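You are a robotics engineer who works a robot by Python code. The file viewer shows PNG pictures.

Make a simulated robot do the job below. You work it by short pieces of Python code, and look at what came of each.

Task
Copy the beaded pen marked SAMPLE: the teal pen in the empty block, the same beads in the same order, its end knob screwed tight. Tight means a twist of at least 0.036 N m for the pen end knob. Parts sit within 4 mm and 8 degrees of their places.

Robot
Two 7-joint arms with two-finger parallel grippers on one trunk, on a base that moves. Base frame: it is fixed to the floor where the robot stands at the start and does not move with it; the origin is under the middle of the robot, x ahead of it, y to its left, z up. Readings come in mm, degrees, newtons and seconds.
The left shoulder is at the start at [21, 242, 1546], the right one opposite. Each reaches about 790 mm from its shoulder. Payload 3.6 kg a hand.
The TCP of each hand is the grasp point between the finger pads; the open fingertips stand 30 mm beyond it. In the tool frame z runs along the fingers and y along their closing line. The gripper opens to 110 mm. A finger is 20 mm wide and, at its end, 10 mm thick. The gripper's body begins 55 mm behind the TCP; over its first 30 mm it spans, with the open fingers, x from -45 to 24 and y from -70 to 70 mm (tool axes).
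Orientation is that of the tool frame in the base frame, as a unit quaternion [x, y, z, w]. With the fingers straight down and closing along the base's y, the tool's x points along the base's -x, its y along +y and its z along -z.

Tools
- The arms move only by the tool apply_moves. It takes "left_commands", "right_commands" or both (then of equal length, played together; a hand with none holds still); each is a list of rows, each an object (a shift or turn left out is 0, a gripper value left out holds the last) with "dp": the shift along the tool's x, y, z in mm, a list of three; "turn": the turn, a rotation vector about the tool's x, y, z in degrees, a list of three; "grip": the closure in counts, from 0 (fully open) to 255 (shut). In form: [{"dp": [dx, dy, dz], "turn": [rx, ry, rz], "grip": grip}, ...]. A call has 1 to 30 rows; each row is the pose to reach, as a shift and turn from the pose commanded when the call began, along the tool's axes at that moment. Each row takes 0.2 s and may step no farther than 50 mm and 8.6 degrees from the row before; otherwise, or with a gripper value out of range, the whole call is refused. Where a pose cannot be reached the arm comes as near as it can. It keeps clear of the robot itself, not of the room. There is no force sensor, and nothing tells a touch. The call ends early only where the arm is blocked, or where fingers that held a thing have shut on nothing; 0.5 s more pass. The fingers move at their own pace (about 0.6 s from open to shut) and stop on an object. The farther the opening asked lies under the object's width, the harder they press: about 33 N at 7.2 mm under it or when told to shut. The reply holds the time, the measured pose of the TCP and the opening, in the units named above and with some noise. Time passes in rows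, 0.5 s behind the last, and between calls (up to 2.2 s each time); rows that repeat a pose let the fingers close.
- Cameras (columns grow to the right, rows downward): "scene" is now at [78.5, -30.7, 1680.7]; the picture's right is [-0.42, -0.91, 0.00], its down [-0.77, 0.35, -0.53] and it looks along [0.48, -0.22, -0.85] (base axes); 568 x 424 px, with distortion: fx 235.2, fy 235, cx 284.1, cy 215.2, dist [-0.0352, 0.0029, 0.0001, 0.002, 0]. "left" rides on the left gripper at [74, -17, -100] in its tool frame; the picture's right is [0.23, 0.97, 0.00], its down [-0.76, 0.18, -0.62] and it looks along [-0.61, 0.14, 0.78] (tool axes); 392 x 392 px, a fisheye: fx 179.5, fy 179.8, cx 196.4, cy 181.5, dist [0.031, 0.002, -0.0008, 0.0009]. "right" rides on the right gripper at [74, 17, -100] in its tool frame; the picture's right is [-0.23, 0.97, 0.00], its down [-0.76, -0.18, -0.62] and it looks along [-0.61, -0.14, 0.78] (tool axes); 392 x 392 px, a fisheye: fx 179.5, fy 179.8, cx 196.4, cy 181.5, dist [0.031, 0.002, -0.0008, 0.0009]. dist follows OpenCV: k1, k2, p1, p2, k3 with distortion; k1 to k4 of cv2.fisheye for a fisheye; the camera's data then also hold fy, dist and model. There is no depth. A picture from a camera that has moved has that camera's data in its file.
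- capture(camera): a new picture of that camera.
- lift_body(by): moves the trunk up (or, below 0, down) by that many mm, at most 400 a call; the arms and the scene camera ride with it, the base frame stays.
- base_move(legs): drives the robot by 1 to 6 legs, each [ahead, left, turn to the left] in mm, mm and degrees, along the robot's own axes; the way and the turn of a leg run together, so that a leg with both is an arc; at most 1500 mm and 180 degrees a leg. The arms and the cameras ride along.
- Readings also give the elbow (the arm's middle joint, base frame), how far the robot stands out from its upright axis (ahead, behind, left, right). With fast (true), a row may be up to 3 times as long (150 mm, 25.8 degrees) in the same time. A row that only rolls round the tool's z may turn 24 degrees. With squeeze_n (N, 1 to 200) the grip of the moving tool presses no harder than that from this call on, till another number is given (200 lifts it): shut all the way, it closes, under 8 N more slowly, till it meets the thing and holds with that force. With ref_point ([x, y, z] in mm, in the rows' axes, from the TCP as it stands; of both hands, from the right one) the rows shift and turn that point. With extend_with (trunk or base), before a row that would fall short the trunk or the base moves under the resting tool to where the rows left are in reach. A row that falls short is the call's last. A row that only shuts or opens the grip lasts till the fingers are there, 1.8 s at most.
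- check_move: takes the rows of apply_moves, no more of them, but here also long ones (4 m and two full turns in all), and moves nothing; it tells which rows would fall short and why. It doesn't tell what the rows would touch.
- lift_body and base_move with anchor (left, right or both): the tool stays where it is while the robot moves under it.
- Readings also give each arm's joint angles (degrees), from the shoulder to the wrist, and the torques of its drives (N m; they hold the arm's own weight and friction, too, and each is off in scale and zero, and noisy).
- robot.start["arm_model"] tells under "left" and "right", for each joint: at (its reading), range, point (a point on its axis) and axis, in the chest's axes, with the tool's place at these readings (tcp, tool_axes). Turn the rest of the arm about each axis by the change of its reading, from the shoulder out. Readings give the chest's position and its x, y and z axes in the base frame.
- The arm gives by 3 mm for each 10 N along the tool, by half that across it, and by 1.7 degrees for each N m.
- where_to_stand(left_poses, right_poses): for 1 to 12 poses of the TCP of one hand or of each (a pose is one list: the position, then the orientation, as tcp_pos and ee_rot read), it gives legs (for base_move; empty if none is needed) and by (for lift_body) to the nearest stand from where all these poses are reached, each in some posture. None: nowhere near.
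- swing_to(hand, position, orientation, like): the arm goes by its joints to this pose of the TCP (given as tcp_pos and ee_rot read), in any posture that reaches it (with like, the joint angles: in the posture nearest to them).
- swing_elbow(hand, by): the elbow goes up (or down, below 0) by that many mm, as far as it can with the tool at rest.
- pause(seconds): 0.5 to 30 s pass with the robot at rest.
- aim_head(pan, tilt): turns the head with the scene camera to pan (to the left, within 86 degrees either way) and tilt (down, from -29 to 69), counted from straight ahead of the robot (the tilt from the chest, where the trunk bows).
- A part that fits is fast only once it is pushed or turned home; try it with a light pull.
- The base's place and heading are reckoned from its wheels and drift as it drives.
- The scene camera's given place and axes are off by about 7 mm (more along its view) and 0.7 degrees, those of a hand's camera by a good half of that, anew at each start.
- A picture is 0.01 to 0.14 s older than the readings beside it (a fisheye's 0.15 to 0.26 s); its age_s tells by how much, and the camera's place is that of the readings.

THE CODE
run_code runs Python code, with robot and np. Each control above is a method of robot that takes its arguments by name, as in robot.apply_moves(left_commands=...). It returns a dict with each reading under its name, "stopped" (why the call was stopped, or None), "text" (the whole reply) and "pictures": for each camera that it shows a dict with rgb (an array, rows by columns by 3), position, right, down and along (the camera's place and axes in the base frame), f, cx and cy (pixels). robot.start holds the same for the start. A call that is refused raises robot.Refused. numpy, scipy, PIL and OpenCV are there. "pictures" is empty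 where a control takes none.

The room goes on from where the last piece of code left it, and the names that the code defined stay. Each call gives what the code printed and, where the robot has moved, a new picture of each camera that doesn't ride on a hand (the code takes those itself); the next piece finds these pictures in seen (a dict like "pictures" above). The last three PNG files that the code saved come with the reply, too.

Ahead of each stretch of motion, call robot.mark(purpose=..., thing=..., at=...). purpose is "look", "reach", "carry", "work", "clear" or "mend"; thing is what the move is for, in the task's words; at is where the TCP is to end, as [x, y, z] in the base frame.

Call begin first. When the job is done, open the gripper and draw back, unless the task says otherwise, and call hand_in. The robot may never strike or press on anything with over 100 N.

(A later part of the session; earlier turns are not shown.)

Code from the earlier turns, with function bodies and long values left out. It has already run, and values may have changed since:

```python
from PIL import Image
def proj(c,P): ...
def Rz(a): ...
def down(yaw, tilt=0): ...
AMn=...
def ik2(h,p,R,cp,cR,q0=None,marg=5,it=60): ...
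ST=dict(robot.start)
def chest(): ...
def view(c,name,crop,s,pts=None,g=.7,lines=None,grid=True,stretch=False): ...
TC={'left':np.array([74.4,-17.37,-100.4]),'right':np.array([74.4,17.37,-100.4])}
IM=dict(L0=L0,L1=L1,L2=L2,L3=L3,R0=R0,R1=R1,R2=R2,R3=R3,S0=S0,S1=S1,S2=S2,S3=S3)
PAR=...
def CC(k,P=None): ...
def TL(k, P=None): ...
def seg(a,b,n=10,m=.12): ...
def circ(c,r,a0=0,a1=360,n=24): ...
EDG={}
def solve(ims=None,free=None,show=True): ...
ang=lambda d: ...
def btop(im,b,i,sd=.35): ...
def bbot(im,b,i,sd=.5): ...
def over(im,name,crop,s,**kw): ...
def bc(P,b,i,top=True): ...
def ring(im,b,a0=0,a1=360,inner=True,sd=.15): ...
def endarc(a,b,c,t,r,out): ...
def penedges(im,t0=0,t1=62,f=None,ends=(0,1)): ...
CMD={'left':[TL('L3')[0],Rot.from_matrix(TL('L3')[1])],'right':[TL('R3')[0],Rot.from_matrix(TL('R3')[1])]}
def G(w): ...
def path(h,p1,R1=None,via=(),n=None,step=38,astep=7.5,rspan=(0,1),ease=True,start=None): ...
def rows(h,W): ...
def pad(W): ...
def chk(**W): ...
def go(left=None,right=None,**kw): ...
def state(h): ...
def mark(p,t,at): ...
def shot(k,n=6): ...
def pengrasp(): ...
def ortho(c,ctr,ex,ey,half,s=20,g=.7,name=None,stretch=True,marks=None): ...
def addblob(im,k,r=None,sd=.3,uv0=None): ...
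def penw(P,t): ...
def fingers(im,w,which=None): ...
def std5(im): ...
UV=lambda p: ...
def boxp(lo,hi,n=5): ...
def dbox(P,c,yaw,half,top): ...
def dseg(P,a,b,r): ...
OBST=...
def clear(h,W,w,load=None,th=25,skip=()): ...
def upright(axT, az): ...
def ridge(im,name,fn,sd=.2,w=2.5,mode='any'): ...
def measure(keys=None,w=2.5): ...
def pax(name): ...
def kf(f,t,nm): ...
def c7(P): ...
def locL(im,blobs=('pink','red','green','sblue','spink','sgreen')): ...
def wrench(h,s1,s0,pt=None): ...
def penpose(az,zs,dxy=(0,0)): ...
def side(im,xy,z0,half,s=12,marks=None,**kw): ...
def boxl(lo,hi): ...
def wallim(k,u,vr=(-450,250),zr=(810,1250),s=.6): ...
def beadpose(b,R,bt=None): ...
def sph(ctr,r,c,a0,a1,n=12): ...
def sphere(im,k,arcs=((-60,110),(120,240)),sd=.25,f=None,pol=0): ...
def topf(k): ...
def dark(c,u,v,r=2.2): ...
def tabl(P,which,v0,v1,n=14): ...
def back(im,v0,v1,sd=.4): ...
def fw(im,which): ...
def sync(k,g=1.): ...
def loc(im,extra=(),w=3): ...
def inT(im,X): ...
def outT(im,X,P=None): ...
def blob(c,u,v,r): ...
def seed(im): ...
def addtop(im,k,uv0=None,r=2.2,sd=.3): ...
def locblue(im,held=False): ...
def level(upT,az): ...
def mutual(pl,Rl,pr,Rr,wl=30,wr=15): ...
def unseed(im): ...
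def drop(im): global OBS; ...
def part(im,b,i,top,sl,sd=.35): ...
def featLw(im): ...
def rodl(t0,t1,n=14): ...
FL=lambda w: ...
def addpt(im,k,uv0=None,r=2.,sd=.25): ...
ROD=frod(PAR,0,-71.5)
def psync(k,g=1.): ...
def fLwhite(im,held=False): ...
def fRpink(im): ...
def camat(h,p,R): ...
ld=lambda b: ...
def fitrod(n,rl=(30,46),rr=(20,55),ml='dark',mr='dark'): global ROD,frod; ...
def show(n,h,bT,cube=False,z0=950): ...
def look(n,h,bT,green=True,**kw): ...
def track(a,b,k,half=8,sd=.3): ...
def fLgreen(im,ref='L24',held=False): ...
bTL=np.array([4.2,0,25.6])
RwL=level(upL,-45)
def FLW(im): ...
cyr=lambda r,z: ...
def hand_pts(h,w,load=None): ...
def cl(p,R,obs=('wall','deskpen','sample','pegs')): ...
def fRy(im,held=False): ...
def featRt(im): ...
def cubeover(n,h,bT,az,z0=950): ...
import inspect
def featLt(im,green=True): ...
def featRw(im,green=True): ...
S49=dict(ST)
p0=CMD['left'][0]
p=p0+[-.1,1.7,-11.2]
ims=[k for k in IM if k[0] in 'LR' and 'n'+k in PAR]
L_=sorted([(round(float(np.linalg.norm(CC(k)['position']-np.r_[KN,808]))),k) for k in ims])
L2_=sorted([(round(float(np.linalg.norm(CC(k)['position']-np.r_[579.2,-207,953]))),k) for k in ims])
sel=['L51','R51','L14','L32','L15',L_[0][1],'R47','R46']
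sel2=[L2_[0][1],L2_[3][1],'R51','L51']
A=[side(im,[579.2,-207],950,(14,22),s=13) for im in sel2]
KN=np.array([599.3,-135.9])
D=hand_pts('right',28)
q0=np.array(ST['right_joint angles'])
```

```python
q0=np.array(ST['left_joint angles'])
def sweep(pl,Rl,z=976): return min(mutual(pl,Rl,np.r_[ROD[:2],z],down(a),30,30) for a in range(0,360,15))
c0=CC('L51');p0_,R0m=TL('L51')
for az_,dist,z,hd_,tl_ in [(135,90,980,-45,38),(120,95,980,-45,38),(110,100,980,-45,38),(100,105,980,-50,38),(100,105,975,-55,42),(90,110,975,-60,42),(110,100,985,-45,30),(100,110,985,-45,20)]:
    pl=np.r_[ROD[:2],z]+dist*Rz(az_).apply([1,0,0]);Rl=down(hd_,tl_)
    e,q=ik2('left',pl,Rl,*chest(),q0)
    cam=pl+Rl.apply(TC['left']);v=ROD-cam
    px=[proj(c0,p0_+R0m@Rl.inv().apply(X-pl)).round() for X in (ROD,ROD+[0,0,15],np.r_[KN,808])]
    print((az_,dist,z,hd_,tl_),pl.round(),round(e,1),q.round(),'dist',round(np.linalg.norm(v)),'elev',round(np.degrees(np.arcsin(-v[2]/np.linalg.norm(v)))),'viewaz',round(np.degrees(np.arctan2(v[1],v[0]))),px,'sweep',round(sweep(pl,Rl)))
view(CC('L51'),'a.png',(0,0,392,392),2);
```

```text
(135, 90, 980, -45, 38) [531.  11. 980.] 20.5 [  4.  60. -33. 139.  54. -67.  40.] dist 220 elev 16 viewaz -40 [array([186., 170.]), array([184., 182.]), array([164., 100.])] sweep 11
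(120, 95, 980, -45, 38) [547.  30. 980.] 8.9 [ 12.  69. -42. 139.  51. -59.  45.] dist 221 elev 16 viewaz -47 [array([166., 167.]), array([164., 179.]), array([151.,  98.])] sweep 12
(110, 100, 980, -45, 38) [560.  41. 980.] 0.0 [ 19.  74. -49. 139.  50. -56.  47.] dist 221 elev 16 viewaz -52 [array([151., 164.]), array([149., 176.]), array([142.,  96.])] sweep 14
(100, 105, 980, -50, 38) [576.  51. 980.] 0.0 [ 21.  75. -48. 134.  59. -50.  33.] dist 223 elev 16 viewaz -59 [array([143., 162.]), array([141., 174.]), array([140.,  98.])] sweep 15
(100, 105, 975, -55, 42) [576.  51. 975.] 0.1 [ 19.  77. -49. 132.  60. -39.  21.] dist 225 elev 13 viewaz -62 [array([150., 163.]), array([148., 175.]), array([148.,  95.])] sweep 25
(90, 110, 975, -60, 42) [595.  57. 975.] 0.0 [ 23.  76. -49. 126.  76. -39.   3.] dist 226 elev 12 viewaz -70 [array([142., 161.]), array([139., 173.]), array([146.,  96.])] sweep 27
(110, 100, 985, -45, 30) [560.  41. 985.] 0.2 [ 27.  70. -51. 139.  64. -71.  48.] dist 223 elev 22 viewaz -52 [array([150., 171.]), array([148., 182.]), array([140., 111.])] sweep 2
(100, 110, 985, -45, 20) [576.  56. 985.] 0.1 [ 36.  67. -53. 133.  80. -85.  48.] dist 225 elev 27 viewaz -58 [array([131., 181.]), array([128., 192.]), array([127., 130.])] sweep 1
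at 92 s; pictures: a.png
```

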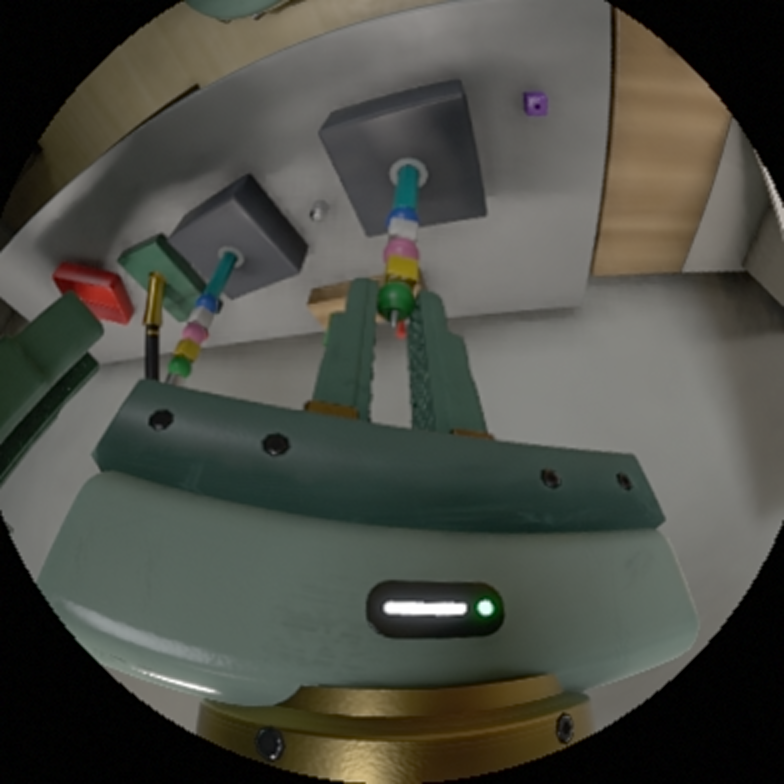

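```python
from scipy.spatial import cKDTree
PR=np.vstack(list(hand_pts('right',30).values()));rz=np.c_[np.hypot(PR[:,0],PR[:,1]),976-PR[:,2]];tr=cKDTree(rz);PLf=np.vstack(list(hand_pts('left',30).values()))
def sweep(pl,Rl):
    Q=pl+Rl.apply(PLf);return tr.query(np.c_[np.hypot(*(Q[:,:2]-ROD[:2]).T),Q[:,2]])[0].min()
out=[]
for az_ in (70,80,90,100):
 for dist in (100,115,130,145):
  for z in (945,960,975,990):
   for hd_ in (-45,-55,-65,-75):
    for tl_ in (20,28,36,44):
     pl=np.r_[ROD[:2],z]+dist*Rz(az_).apply([1,0,0]);Rl=down(hd_,tl_)
     px=proj(c0,p0_+R0m@Rl.inv().apply(ROD+[0,0,22]-pl))
     if px[0]>143 or px[0]<90 or px[1]>190+(px[0]-90)*.15:continue
     s=sweep(pl,Rl)
     if s<45:continue
     e,q=ik2('left',pl,Rl,*chest(),q0)
     if e>.4 or q[3]>135:continue
     v=ROD-pl-Rl.apply(TC['left']);out.append((round(np.linalg.norm(v)),round(np.degrees(np.arcsin(-v[2]/np.linalg.norm(v)))),round(np.degrees(np.arctan2(v[1],v[0]))),(az_,dist,z,hd_,tl_),round(s),px.round().tolist(),q.round().tolist()))
for o in sorted(out)[:30]:print(o)
print(sweep(np.array([622,85,1000.]),RwL))
```

```text
(230, 7, -84, (70, 130, 960, -65, 44), 49, [106.0, 183.0], [28.0, 70.0, -49.0, 112.0, 97.0, -41.0, -22.0])
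(230, 7, -74, (80, 130, 960, -55, 44), 49, [106.0, 183.0], [22.0, 75.0, -50.0, 121.0, 73.0, -33.0, 3.0])
(230, 7, -64, (90, 130, 960, -45, 44), 49, [106.0, 183.0], [14.0, 77.0, -47.0, 129.0, 45.0, -34.0, 36.0])
(239, 7, -89, (70, 130, 960, -75, 44), 52, [123.0, 186.0], [29.0, 68.0, -48.0, 107.0, 111.0, -51.0, -38.0])
(239, 7, -79, (80, 130, 960, -65, 44), 52, [123.0, 186.0], [25.0, 74.0, -50.0, 116.0, 95.0, -37.0, -23.0])
(239, 7, -69, (90, 130, 960, -55, 44), 52, [123.0, 186.0], [19.0, 79.0, -50.0, 125.0, 66.0, -29.0, 8.0])
(239, 7, -59, (100, 130, 960, -45, 44), 52, [123.0, 186.0], [10.0, 80.0, -47.0, 132.0, 36.0, -34.0, 44.0])
(243, 7, -86, (70, 145, 960, -65, 44), 61, [102.0, 182.0], [27.0, 71.0, -49.0, 110.0, 102.0, -41.0, -27.0])
(243, 7, -76, (80, 145, 960, -55, 44), 61, [102.0, 182.0], [22.0, 77.0, -50.0, 119.0, 78.0, -30.0, -3.0])
(243, 7, -66, (90, 145, 960, -45, 44), 61, [102.0, 182.0], [13.0, 80.0, -47.0, 128.0, 45.0, -30.0, 34.0])
(245, 10, -86, (70, 145, 975, -65, 44), 52, [104.0, 171.0], [28.0, 73.0, -47.0, 112.0, 102.0, -43.0, -25.0])
(245, 10, -76, (80, 145, 975, -55, 44), 52, [104.0, 171.0], [23.0, 79.0, -49.0, 121.0, 80.0, -32.0, -2.0])
(245, 10, -66, (90, 145, 975, -45, 44), 52, [104.0, 171.0], [14.0, 82.0, -46.0, 130.0, 48.0, -31.0, 35.0])
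(246, 7, -84, (80, 130, 960, -75, 44), 55, [139.0, 190.0], [26.0, 72.0, -48.0, 111.0, 111.0, -46.0, -39.0])
(246, 7, -74, (90, 130, 960, -65, 44), 55, [139.0, 190.0], [23.0, 78.0, -52.0, 120.0, 91.0, -32.0, -21.0])
(246, 7, -64, (100, 130, 960, -55, 44), 55, [139.0, 190.0], [16.0, 81.0, -50.0, 129.0, 57.0, -27.0, 15.0])
(248, 10, -84, (80, 130, 975, -75, 44), 45, [141.0, 179.0], [27.0, 73.0, -47.0, 113.0, 111.0, -47.0, -37.0])
(248, 10, -74, (90, 130, 975, -65, 44), 45, [141.0, 179.0], [23.0, 79.0, -50.0, 122.0, 93.0, -33.0, -19.0])
(248, 10, -64, (100, 130, 975, -55, 44), 45, [141.0, 179.0], [16.0, 83.0, -49.0, 131.0, 59.0, -28.0, 16.0])
(253, 7, -90, (70, 145, 960, -75, 44), 64, [119.0, 186.0], [29.0, 69.0, -47.0, 105.0, 115.0, -52.0, -41.0])
(253, 7, -80, (80, 145, 960, -65, 44), 64, [119.0, 186.0], [24.0, 76.0, -50.0, 115.0, 101.0, -36.0, -28.0])
(253, 7, -70, (90, 145, 960, -55, 44), 64, [119.0, 186.0], [19.0, 81.0, -51.0, 124.0, 71.0, -26.0, 2.0])
(253, 7, -60, (100, 145, 960, -45, 44), 64, [119.0, 186.0], [9.0, 83.0, -47.0, 132.0, 34.0, -29.0, 44.0])
(254, 14, -90, (70, 145, 975, -75, 36), 45, [118.0, 187.0], [33.0, 68.0, -47.0, 109.0, 107.0, -62.0, -25.0])
(254, 14, -80, (80, 145, 975, -65, 36), 45, [118.0, 187.0], [28.0, 75.0, -48.0, 118.0, 95.0, -50.0, -12.0])
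(254, 14, -70, (90, 145, 975, -55, 36), 45, [118.0, 187.0], [23.0, 80.0, -48.0, 127.0, 76.0, -43.0, 10.0])
(254, 14, -60, (100, 145, 975, -45, 36), 45, [118.0, 187.0], [18.0, 83.0, -48.0, 135.0, 55.0, -44.0, 38.0])
(255, 10, -90, (70, 145, 975, -75, 44), 54, [121.0, 175.0], [29.0, 70.0, -46.0, 107.0, 115.0, -53.0, -39.0])
(255, 10, -80, (80, 145, 975, -65, 44), 54, [121.0, 175.0], [25.0, 77.0, -48.0, 117.0, 101.0, -37.0, -26.0])
(255, 10, -70, (90, 145, 975, -55, 44), 54, [121.0, 175.0], [19.0, 83.0, -49.0, 126.0, 72.0, -27.0, 3.0])
1.6655137891419776
at 92 s; pictures: none, as the robot has not moved
```

```python
p=CMD['left'][0].copy();hd=Rz(-45).apply([1,0,0])
pwL2=np.r_[ROD[:2],960]+132*Rz(75).apply([1,0,0]);RwL2=down(-60,44)
WL=[[p,CMD['left'][1],G(32)]]+path('left',pwL2,RwL2,via=[p-30*hd+[0,0,22],np.array([580,20,985.])],rspan=(.15,1),n=8)
clear('left',WL,32,th=45);chk(left=WL);print(sweep(pwL2,RwL2))
HK=52
pk=np.r_[KN,857.]-[1,.5,0]
WR=path('right',pk,down(HK),via=[np.r_[KN,1000],np.r_[KN,940]],rspan=(0,.55),n=12)
for w_ in WR:w_[2]=G(25)
clear('right',WR,28,th=30);chk(right=WR)
print([round(mutual(pwL2,RwL2,w_[0],w_[1],32,28)) for w_ in WR])
```

```text
clearance {('fing', 'mypen'): (6.0, 0.5), ('body', 'sign'): (18.2, 9), ('wrist', 'sign'): (39.0, 9)}
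{'left': 9} every row is in reach
50.65872025325689
clearance {('fing', 'sblock'): (9.3, 14), ('fing', 'block'): (19.0, 13), ('cam', 'sample'): (22.5, 14), ('fing', 'table'): (26.4, 14)}
{'right': 14} every row is in reach
[182, 176, 169, 162, 156, 152, 149, 141, 133, 129, 127, 127, 127, 127]
at 92 s; pictures: scene
```

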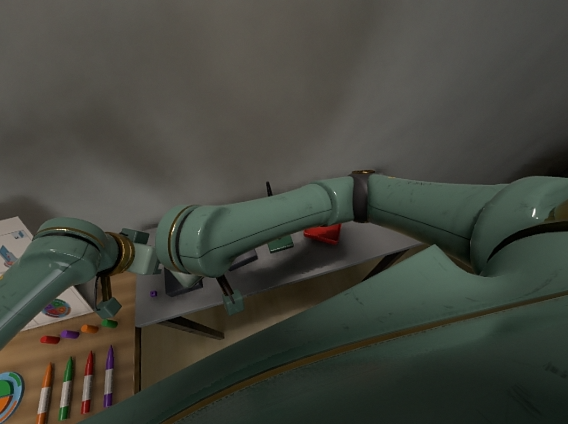

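```python
pwL2=np.r_[ROD[:2],960]+130*Rz(82).apply([1,0,0]);RwL2=down(-57,44)
WL=[[p,CMD['left'][1],G(32)]]+path('left',pwL2,RwL2,via=[p-30*hd+[0,0,20],np.array([578,25,978.])],rspan=(.15,1),n=8)
clear('left',WL,32,th=45);print(sweep(pwL2,RwL2))
mark('clear','green bead',pwL2)
go(left=WL)
shot('L52',8);shot('R52',8)
Image.fromarray(np.hstack([view(CC(im),None,(0,0,392,392),2) for im in ('L52','R52')])).save('a.png')
```

```text
clearance {('fing', 'mypen'): (6.0, 0.5), ('body', 'sign'): (35.3, 9)}
50.31290355537808
{'left': 9} every row is in reach
t 94.4 left cmd [612.7  76.1 960. ] err [ 2.6 -0.7  3.2] [ 0.24 -0.09 -0.08] w 31.6 
  q [23.3, 75.9, -50.3, 120.7, 77.4, -33.0, -1.8] tq [6.2, 9.69, 5.35, 4.17, 0.17, 0.74, -0.04] elbow [357.4, 382.0, 1199.9] chest [211.8, -141.2, 1289.9]
L52 cam-derived err [ 4.15 -2.44  3.62] [ 0.2  -0.13 -0.06]
R52 cam-derived err [2.35 3.1  1.06] [-0.24 -0.15  0.16]
at 94 s; pictures: scene, a.png
```

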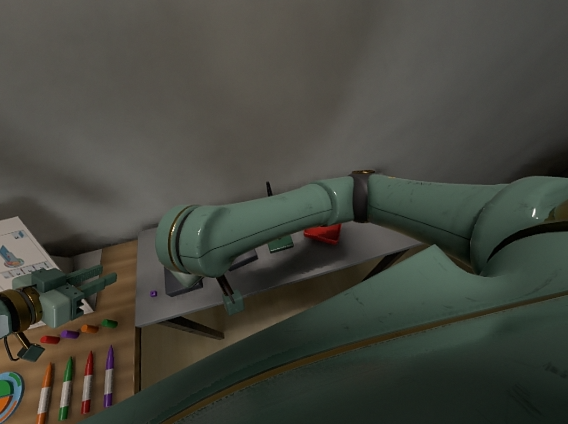

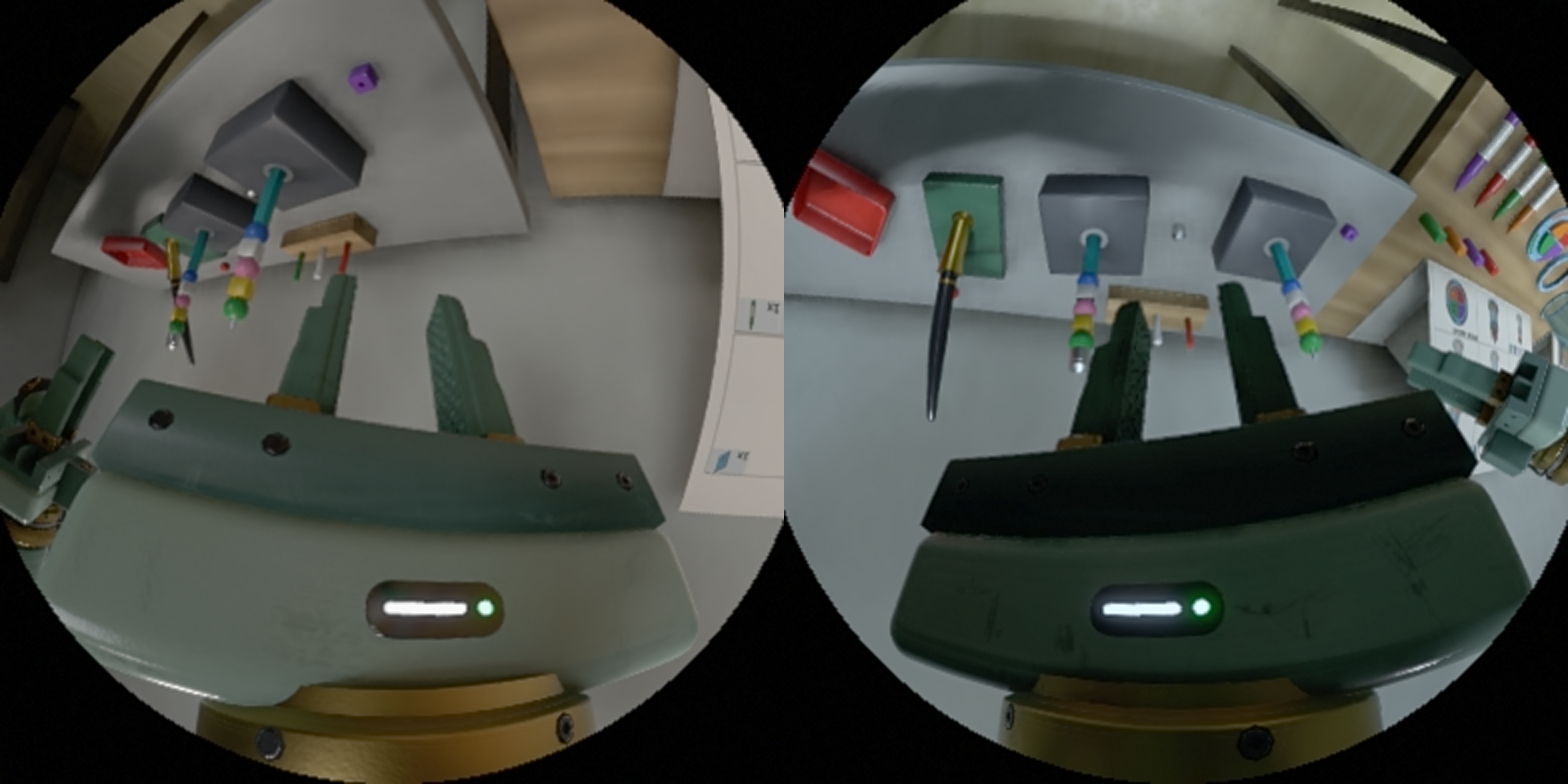

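```python
def FL2(im):
    addblob(im,'purple',sd=.6);solve([im],['n'+im],show=False)
    ring(im,0,0,200,inner=False);btop(im,0,0);btop(im,0,2);bbot(im,0,1);part(im,0,3,1,slice(0,4));btop(im,1,2)
FL2('L52');loc('L52',w=2.5);featRw('R52');loc('R52',w=2.5)
A=[side('L52',ROD[:2],925,(16,45),s=11),side('L52',[579.2,-207],925,(16,45),s=11),side('R52',ROD[:2],925,(16,45),s=11),side('R52',[579.2,-207],925,(16,45),s=11)]
Image.fromarray(np.hstack(A)).save('a.png')
c=CC('L52');view(c,'b.png',(60,20,210,190),6,lines=[proj(c,e['fn'](PAR,'L52',c)) for k,e in EDG.items() if k[0]=='L52']);
```

```text
L52 purple blob off [-0.2   1.99]
cost 6.5
nL52 [-1.58  2.42 -0.65  0.03  0.06 -0.02] +- [0.66 0.71 0.75 0.11 0.14 0.13]
('L52', 'b0t2') (10, np.float64(-0.38), np.float64(0.22))
L52 vis-cmd [ 2.51 -0.04  2.83] [ 0.22 -0.06 -0.08]
R52 purple blob off [0.07 0.6 ]
cost 4.6
nR52 [ 0.84 -1.08 -0.28 -0.03  0.04  0.08] +- [0.58 0.68 0.55 0.11 0.12 0.1 ]
R52 vis-cmd [3.13 2.13 0.69] [-0.26 -0.11  0.24]
at 94 s; pictures: a.png, b.png
```

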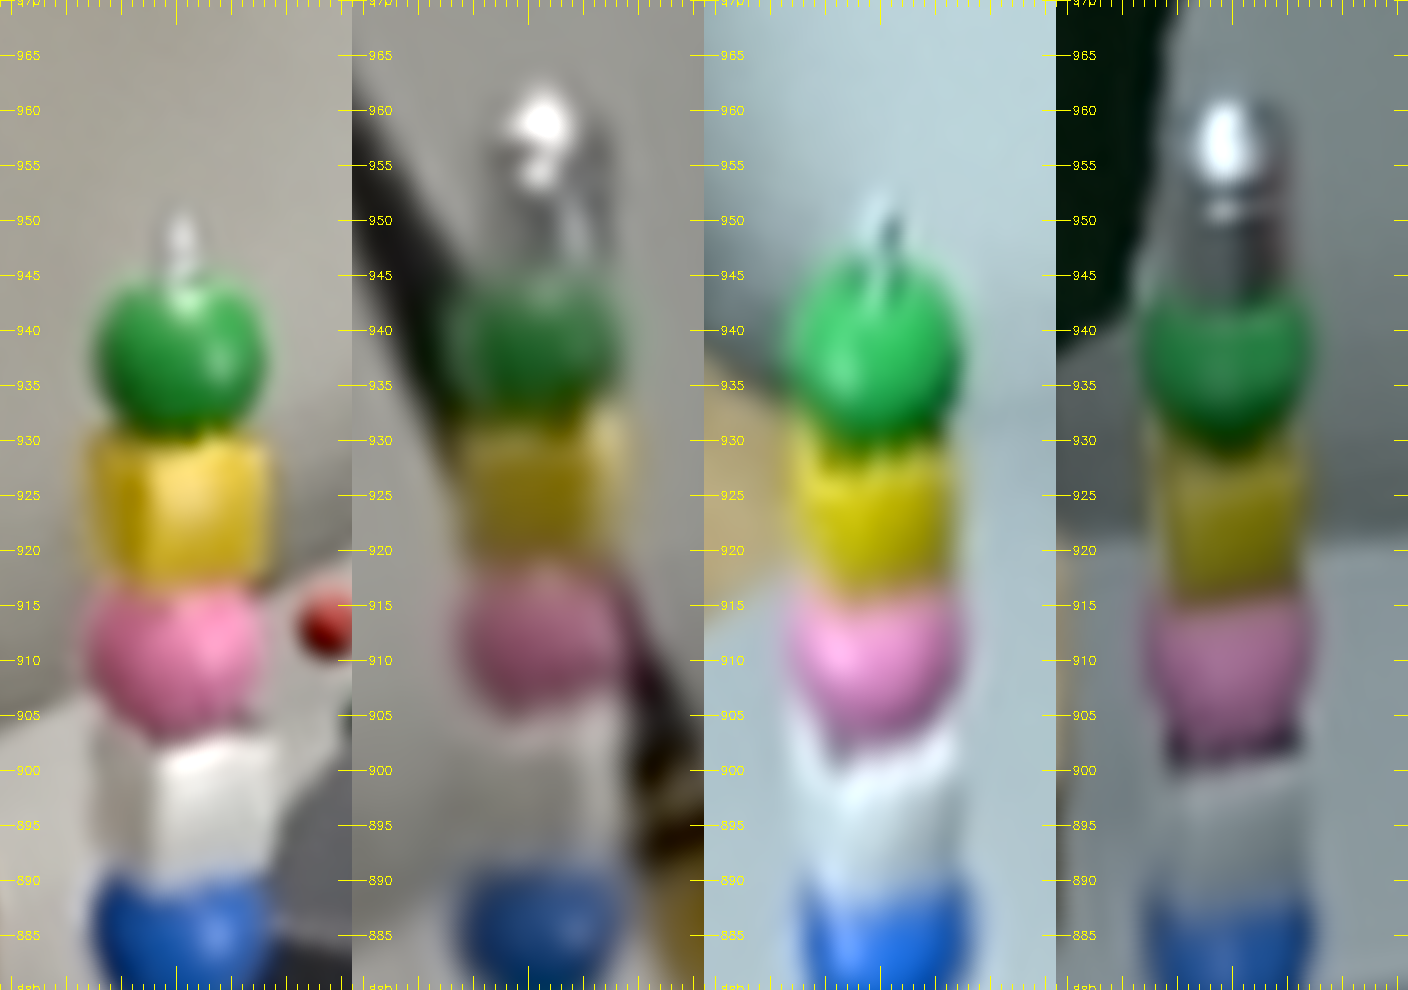

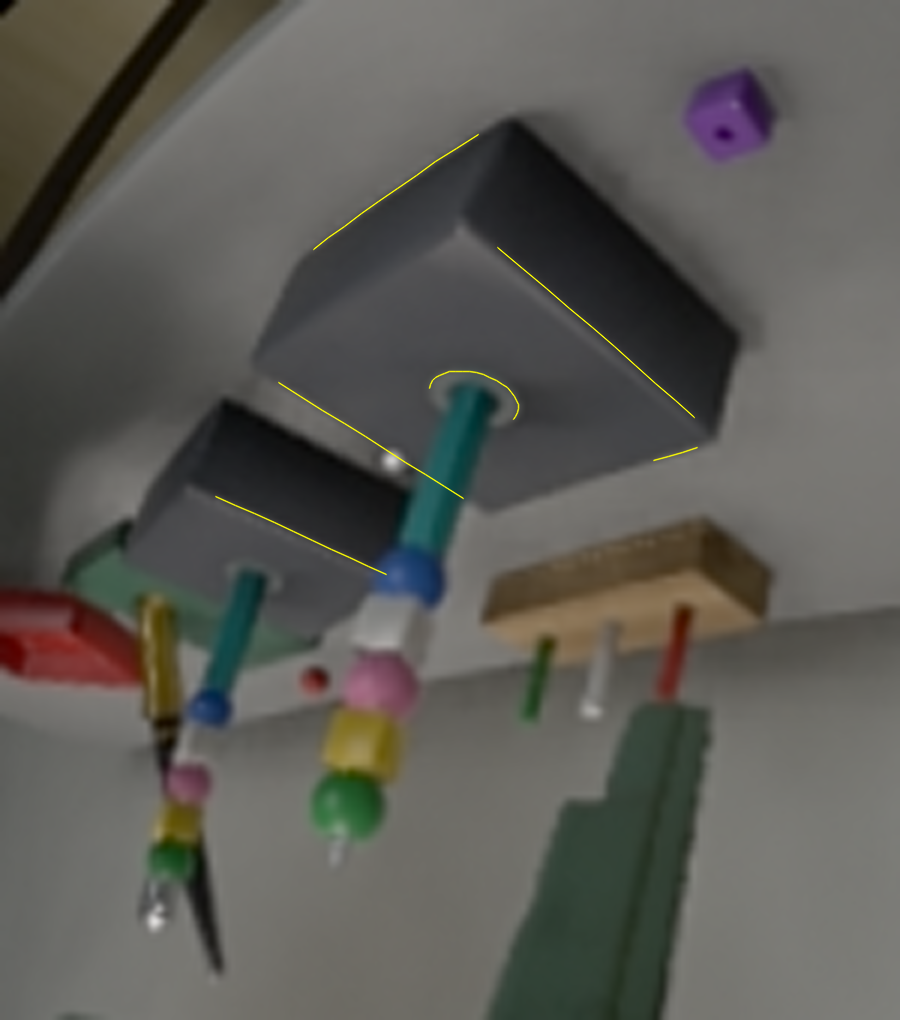

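```python
ROD=np.array([594.25,-52.85,951.])
mark('reach','pen end knob',np.r_[KN,833.2])
go(right=WR)
shot('R53',8);shot('L53',8)
Image.fromarray(np.hstack([view(CC(im),None,(0,0,392,392),2) for im in ('L53','R53')])).save('a.png')
```

```text
{'right': 14} every row is in reach
t 97.7 right cmd [ 598.3 -136.4  857. ] err [ 1.6  0.1 -2.2] [ 0.   -0.    0.05] w 26.3 
  q [45.6, -5.2, -67.0, 68.0, 71.7, -110.8, 37.9] tq [10.81, -5.28, 3.32, 5.99, -0.04, 0.02, -0.04] elbow [413.7, -362.1, 1064.5] chest [211.8, -141.1, 1289.9]
R53 cam-derived err [ 0.52  1.49 -0.1 ] [ 0.07 -0.04 -0.06]
L53 cam-derived err [ 3.9  -2.56  3.58] [ 0.22 -0.06 -0.02]
at 98 s; pictures: scene, a.png
```

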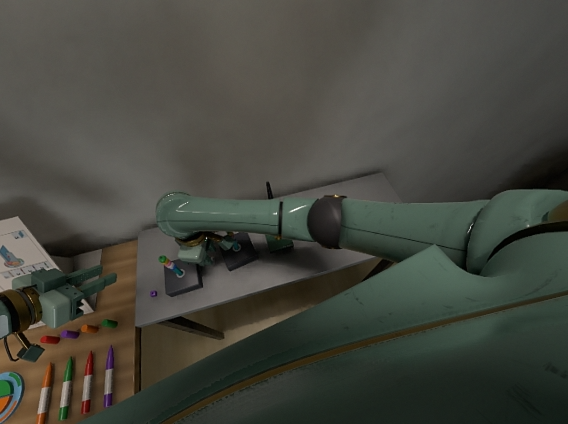

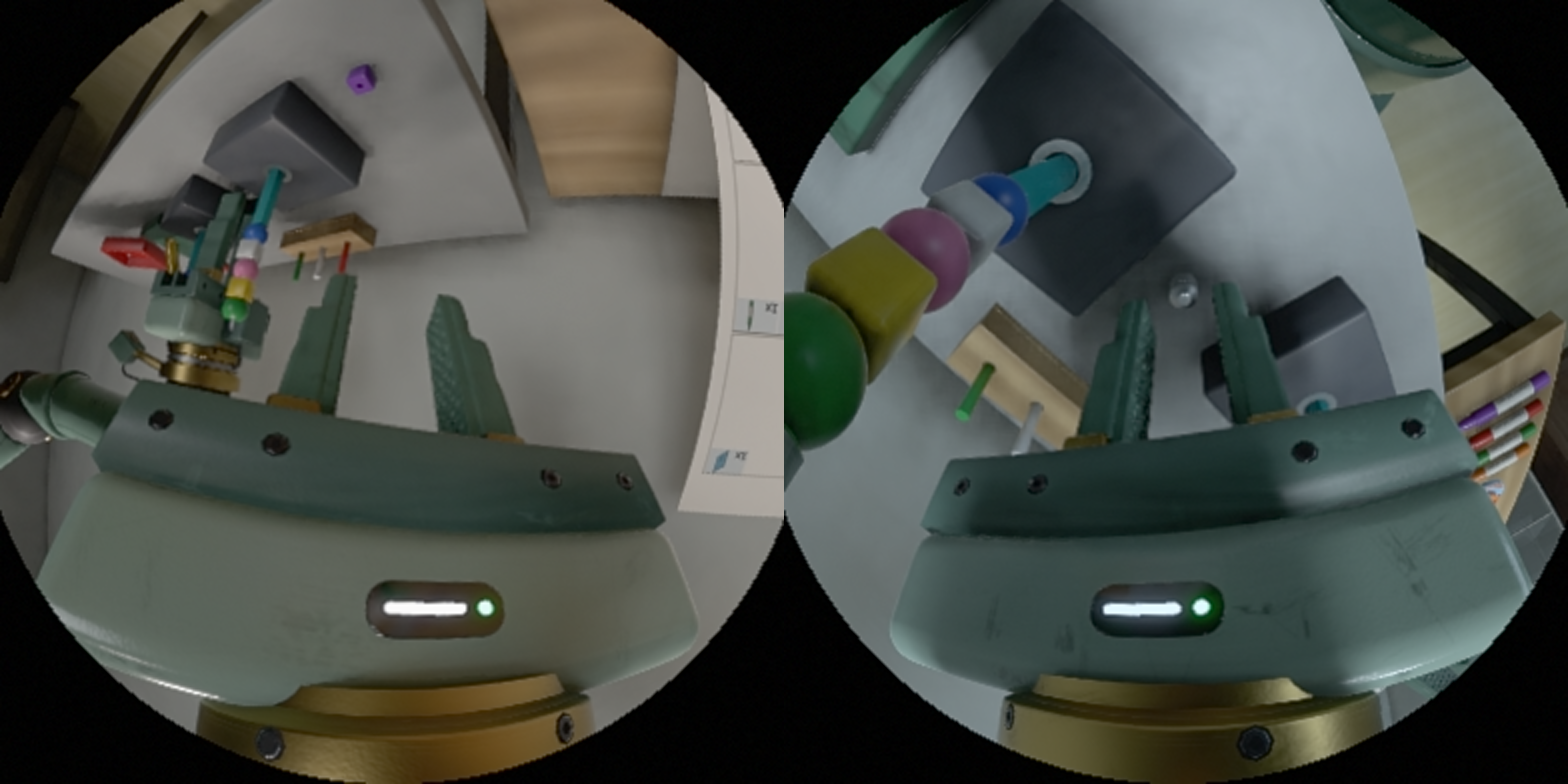

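```python
print([ (i,bc(PAR,1,i)) for i in range(4)])
def FRk(im):
    ring(im,1,40,270,inner=False);btop(im,1,2);btop(im,1,1);part(im,1,0,1,slice(0,14));btop(im,0,1)
    EDG[(im,'b0t1')]['fn']=lambda P,im,c:seg(bc(P,0,1),bc(P,0,2),16)[:11]
    measure([im],4);solve([im],['n'+im],show=False)
FRk('R53');loc('R53',w=2.5)
KR=5.8
def knobl(im,xy,z0=800.6,r=None,hc=10.5):
    r=r or KR;c=CC(im);return [proj(c,circ(np.r_[xy,z],r,0,360)) for z in (z0,z0+hc)]
c=CC('R53');q=proj(c,np.r_[KN,808]).astype(int)
a=view(c,None,(q[0]-17,q[1]-17,q[0]+17,q[1]+17),20,stretch=True)
b=view(c,None,(q[0]-17,q[1]-17,q[0]+17,q[1]+17),20,stretch=True,lines=knobl('R53',KN),pts=[proj(c,np.r_[KN,816.3])])
Image.fromarray(np.hstack([a,b])).save('a.png')
over('R53','b.png',(50,0,330,220),4);print(inT('R53',np.r_[KN,800.6]))
```

```text
[(0, array([ 615.21, -254.19,  833.26])), (1, array([ 531.76, -242.92,  833.26])), (2, array([ 543.03, -159.47,  833.26])), (3, array([ 626.48, -170.74,  833.26]))]
cost 8.4
nR53 [ 1.1  -2.31 -1.06 -0.06  0.    0.34] +- [0.31 0.31 0.29 0.14 0.14 0.09]
('R53', 'b1t2') (10, np.float64(0.05), np.float64(0.54))
R53 vis-cmd [ 1.33 -0.59 -1.22] [ 0.01 -0.03  0.27]
[-0.63  0.94 55.18]
at 98 s; pictures: a.png, b.png
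```

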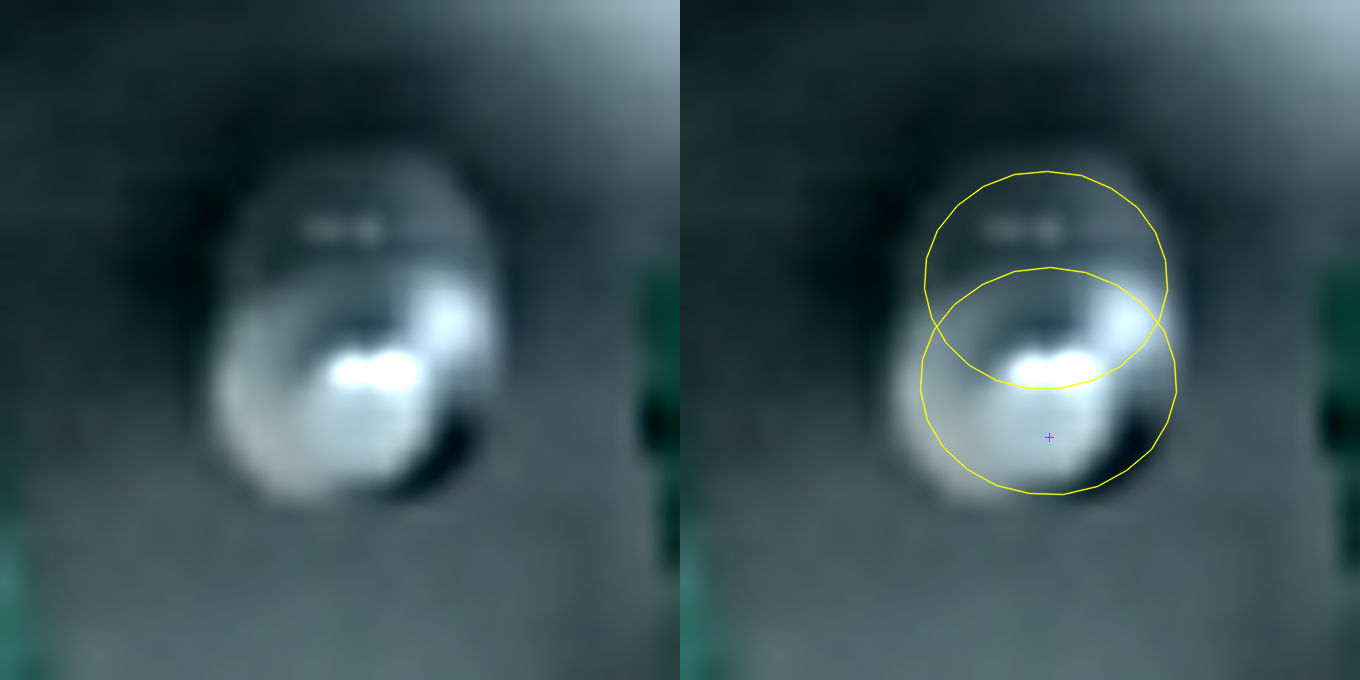

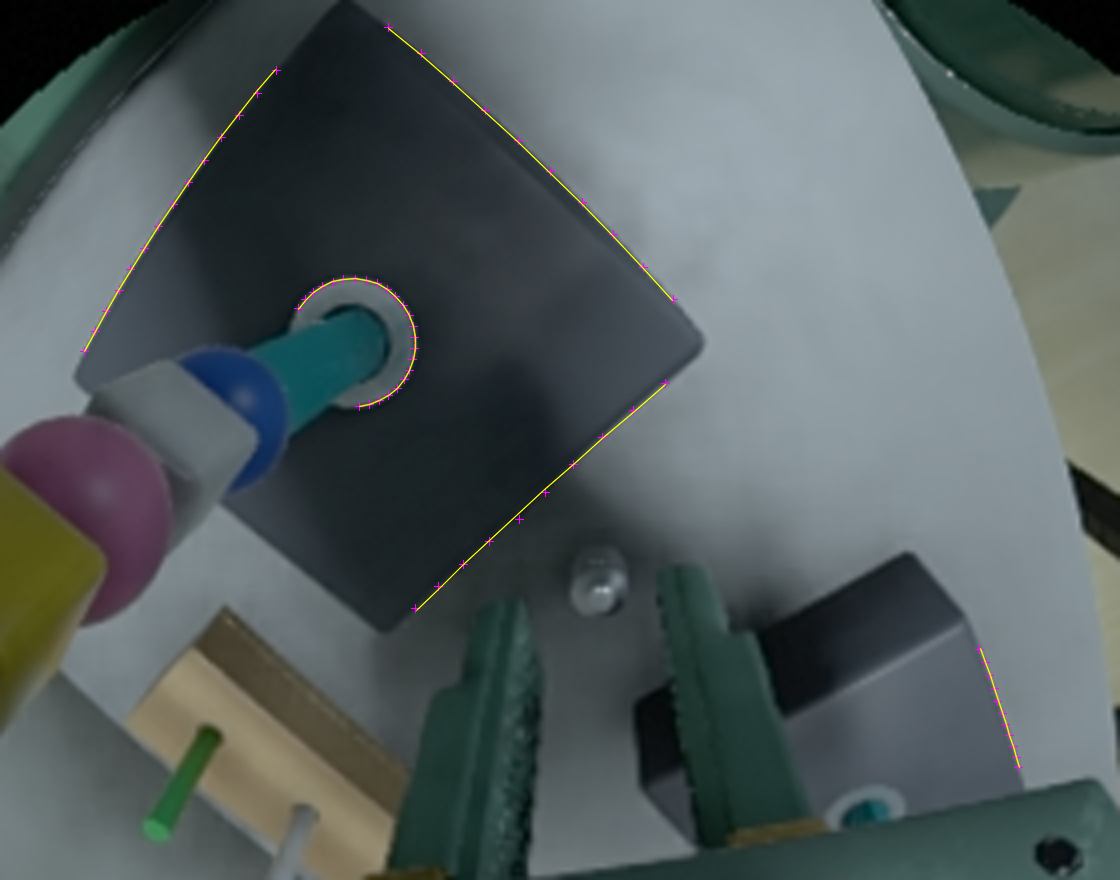

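```python
KN=outT('R53',[-.3,.45,55.18])[:2];KR=6.3;print(KN)
p=CMD['right'][0]+np.r_[KN,832.7]-TL('R53')[0]
go(right=path('right',p,n=4))
shot('R54',8);FRk('R54');loc('R54',w=2.5)
def kview(im,xy,z0=800.6):
    c=CC(im);q=proj(c,np.r_[xy,z0+8]).astype(int)
    a=view(c,None,(q[0]-17,q[1]-17,q[0]+17,q[1]+17),20,stretch=True)
    b=view(c,None,(q[0]-17,q[1]-17,q[0]+17,q[1]+17),20,stretch=True,lines=knobl(im,xy,z0),pts=[proj(c,np.r_[xy,z0+15.7])])
    Image.fromarray(np.hstack([a,b])).save('a.png')
kview('R54',KN);print(inT('R54',np.r_[KN,800.6]))
```

```text
[ 599.49 -136.46]
{'right': 4} every row is in reach
t 98.9 right cmd [ 598.16 -135.88  833.92] err [1.24 0.18 0.08] [ 0.   -0.    0.05] w 26.3 
  q [44.8, -6.0, -68.0, 63.8, 68.4, -105.4, 34.1] tq [11.19, -6.41, 3.06, 5.35, -0.13, 0.1, -0.13] elbow [410.9, -353.1, 1061.5] chest [211.8, -141.1, 1289.9]
R54 cam-derived err [0.49 1.19 1.78] [ 0.12 -0.19 -0.03]
cost 8.5
nR54 [ 0.84 -1.97 -1.94  0.01  0.06  0.37] +- [0.26 0.24 0.22 0.14 0.14 0.09]
('R54', 'b1t1') (9, np.float64(0.4), np.float64(0.13))
R54 vis-cmd [ 0.91 -0.39 -0.22] [ 0.13 -0.13  0.34]
[ 0.   -0.44 33.1 ]
at 99 s; pictures: scene, a.png
```

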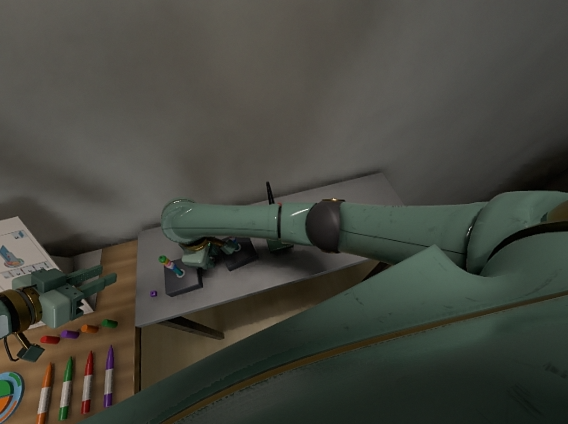

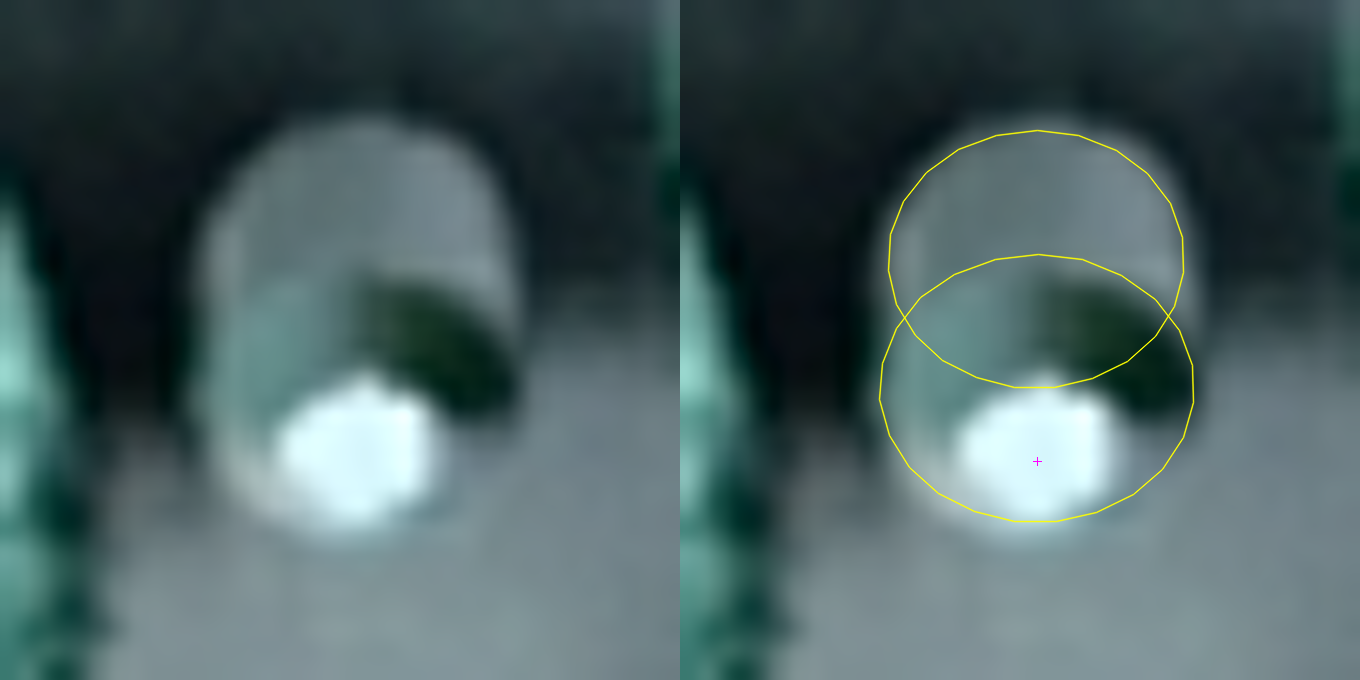

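```python
go(right=[[CMD['right'][0],CMD['right'][1],255]],squeeze_n=15)
shot('R55',8);FRk('R55');loc('R55',w=2.5);KR=6.65
kview('R55',KN);print(inT('R55',np.r_[KN,800.6]))
```

```text
{'right': 1} every row is in reach
t 100.4 right cmd [ 598.16 -135.88  833.92] err [ 0.64 -0.12 -1.02] [-0.05  0.1   0.05] w 12.4 
  q [44.9, -6.3, -67.9, 63.2, 68.4, -105.3, 33.8] tq [11.58, -6.43, 3.11, 5.6, -0.12, 0.13, -0.12] elbow [409.2, -350.6, 1064.4] chest [211.8, -141.1, 1289.9]
R55 cam-derived err [ 1.26  3.31 -0.56] [ 0.03 -0.04  0.04]
cost 10.0
nR55 [ 0.16 -4.31 -0.29  0.01  0.02  0.31] +- [0.26 0.24 0.21 0.14 0.14 0.09]
('R55', 'b1t2') (7, np.float64(-0.33), np.float64(0.29))
('R55', 'b1t1') (9, np.float64(0.4), np.float64(0.12))
R55 vis-cmd [ 1.12 -0.68 -0.86] [ 0.04 -0.01  0.35]
[-0.18 -0.11 32.46]
at 100 s; pictures: scene, a.png
```

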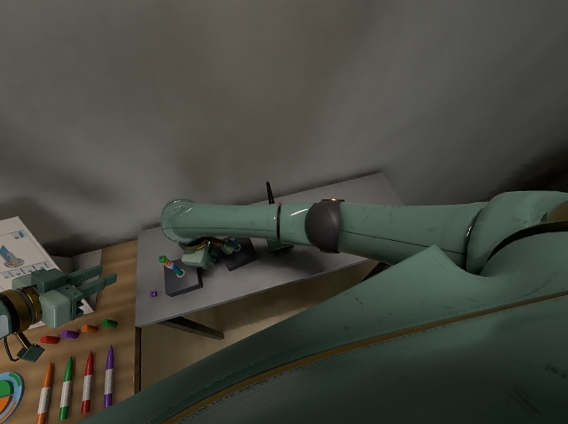

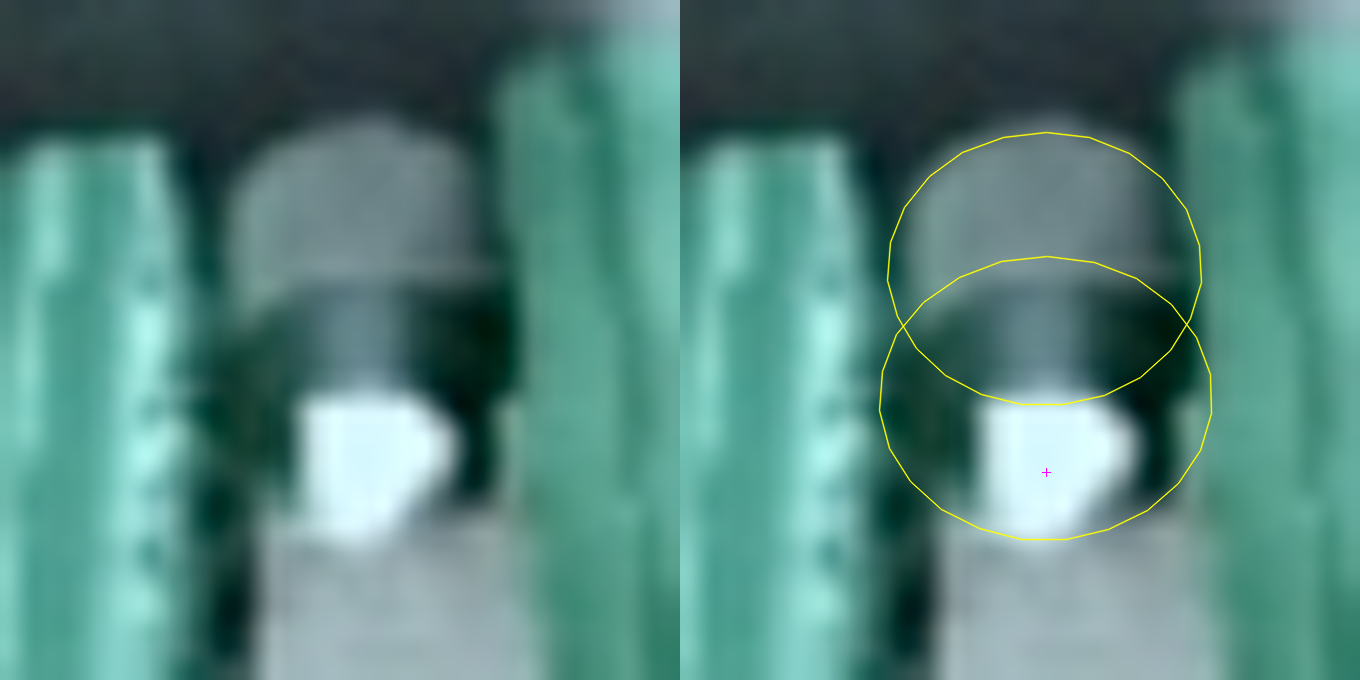

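```python
kT=np.array([0,0,32.5])
p0=CMD['right'][0].copy();p1=np.r_[ROD[:2],989.]-[1.2,0,0]
fine=path('right',p1,via=[p0+[0,0,70],p0+[0,0,168],p1+[0,-15,12]],n=60,ease=False)
Q=np.vstack([p0]+[w_[0] for w_ in fine]);n=23
s=np.interp(np.arange(1,n+1),[0,1,2,4,8,14,20,22,23],[0,.03,.09,.25,.5,.76,.95,.99,1])
da=np.r_[0,0,0,0,4,[8]*17,4];hs=HK+np.cumsum(da)
WR=[[np.array([np.interp(s_,np.linspace(0,1,61),Q[:,j]) for j in range(3)]),down(h_),None] for s_,h_ in zip(s,hs)]
print(np.array([np.r_[w_[0],h_] for w_,h_ in zip(WR,hs)]).round())
kl=np.vstack([circ(np.r_[0,0,32.5],6.7,0,360),[[0,0,32.5]]])
clear('right',WR,13,kl,th=30);chk(right=WR)
print([round(mutual(*CMD['left'],w_[0],w_[1],32,13)) for w_ in WR])
# check whole roll range afterwards
for seq in ([196-24*i for i in range(1,8)],[196+24*i for i in range(1,4)]):
    chk(right=WR+[[p1,down(a),None] for a in seq])
```

```text
[[ 598. -136.  841.   52.]
 [ 598. -136.  855.   52.]
 [ 598. -136.  874.   52.]
 [ 598. -136.  893.   52.]
 [ 598. -136.  908.   56.]
 [ 598. -136.  923.   64.]
 [ 598. -136.  938.   72.]
 [ 598. -136.  953.   80.]
 [ 598. -135.  963.   88.]
 [ 598. -134.  974.   96.]
 [ 598. -131.  983.  104.]
 [ 597. -125.  992.  112.]
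 [ 597. -117.  998.  120.]
 [ 596. -107. 1001.  128.]
 [ 595. -100. 1001.  136.]
 [ 595.  -92. 1001.  144.]
 [ 594.  -85. 1000.  152.]
 [ 594.  -78.  999.  160.]
 [ 594.  -70.  997.  168.]
 [ 593.  -63.  995.  176.]
 [ 593.  -59.  993.  184.]
 [ 593.  -55.  990.  192.]
 [ 593.  -53.  989.  196.]]
clearance {('fing', 'table'): (6.9, 0.5), ('fing', 'block'): (18.7, 1), ('fing', 'sblock'): (10.2, 0.5), ('cam', 'sample'): (20.7, 0.5), ('load', 'table'): (4.4, 0.5), ('load', 'sblock'): (23.9, 2.5), ('fing', 'mypen'): (9.7, 23), ('load', 'mypen'): (5.2, 23)}
{'right': 23} every row is in reach
[127, 127, 127, 127, 128, 130, 136, 143, 149, 152, 152, 149, 141, 130, 121, 110, 101, 93, 87, 81, 78, 71, 68]
{'right': 30} every row is in reach
{'right': 26} right hand would fall short: row 25, 26 (row 25: joint 2, 7 at its end (1 is at the shoulder); short by 1.0 mm and 32.0 degrees; another posture of the arm reaches the last pose; with extend_with the robot looks for a place from which the rows are in reach)
at 100 s; pictures: scene
```

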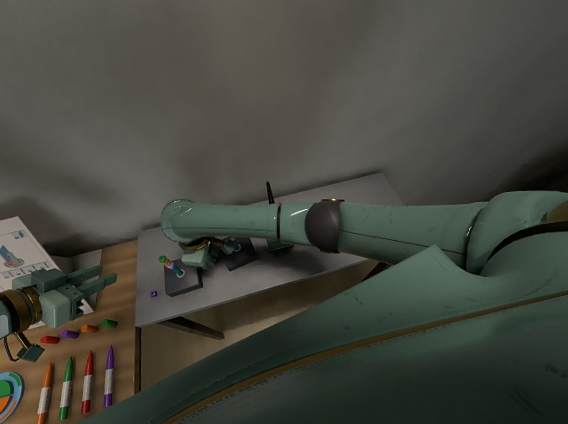

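```python
mark('carry','pen end knob',np.r_[ROD[:2],980.])
go(right=WR)
shot('R56',8);shot('L56',8)
Image.fromarray(np.hstack([view(CC(im),None,(0,0,392,392),2) for im in ('L56','R56')])).save('a.png')
```

```text
{'right': 23} every row is in reach
t 105.5 right cmd [593.05 -52.85 989.  ] err [-0.45 -0.65 -0.9 ] [ 0.02 -0.11 -0.02] w 12.3 
  q [58.4, -17.0, -67.3, 69.2, 92.2, -130.8, -83.6] tq [12.07, -5.85, 3.77, 5.32, 0.01, 0.01, -0.05] elbow [453.2, -302.5, 1126.4] chest [211.7, -141.1, 1290.5]
R56 cam-derived err [-1.73  1.05  0.94] [-0.05 -0.13  0.08]
L56 cam-derived err [ 3.89 -2.57  3.57] [ 0.22 -0.06 -0.02]
at 105 s; pictures: scene, a.png
```

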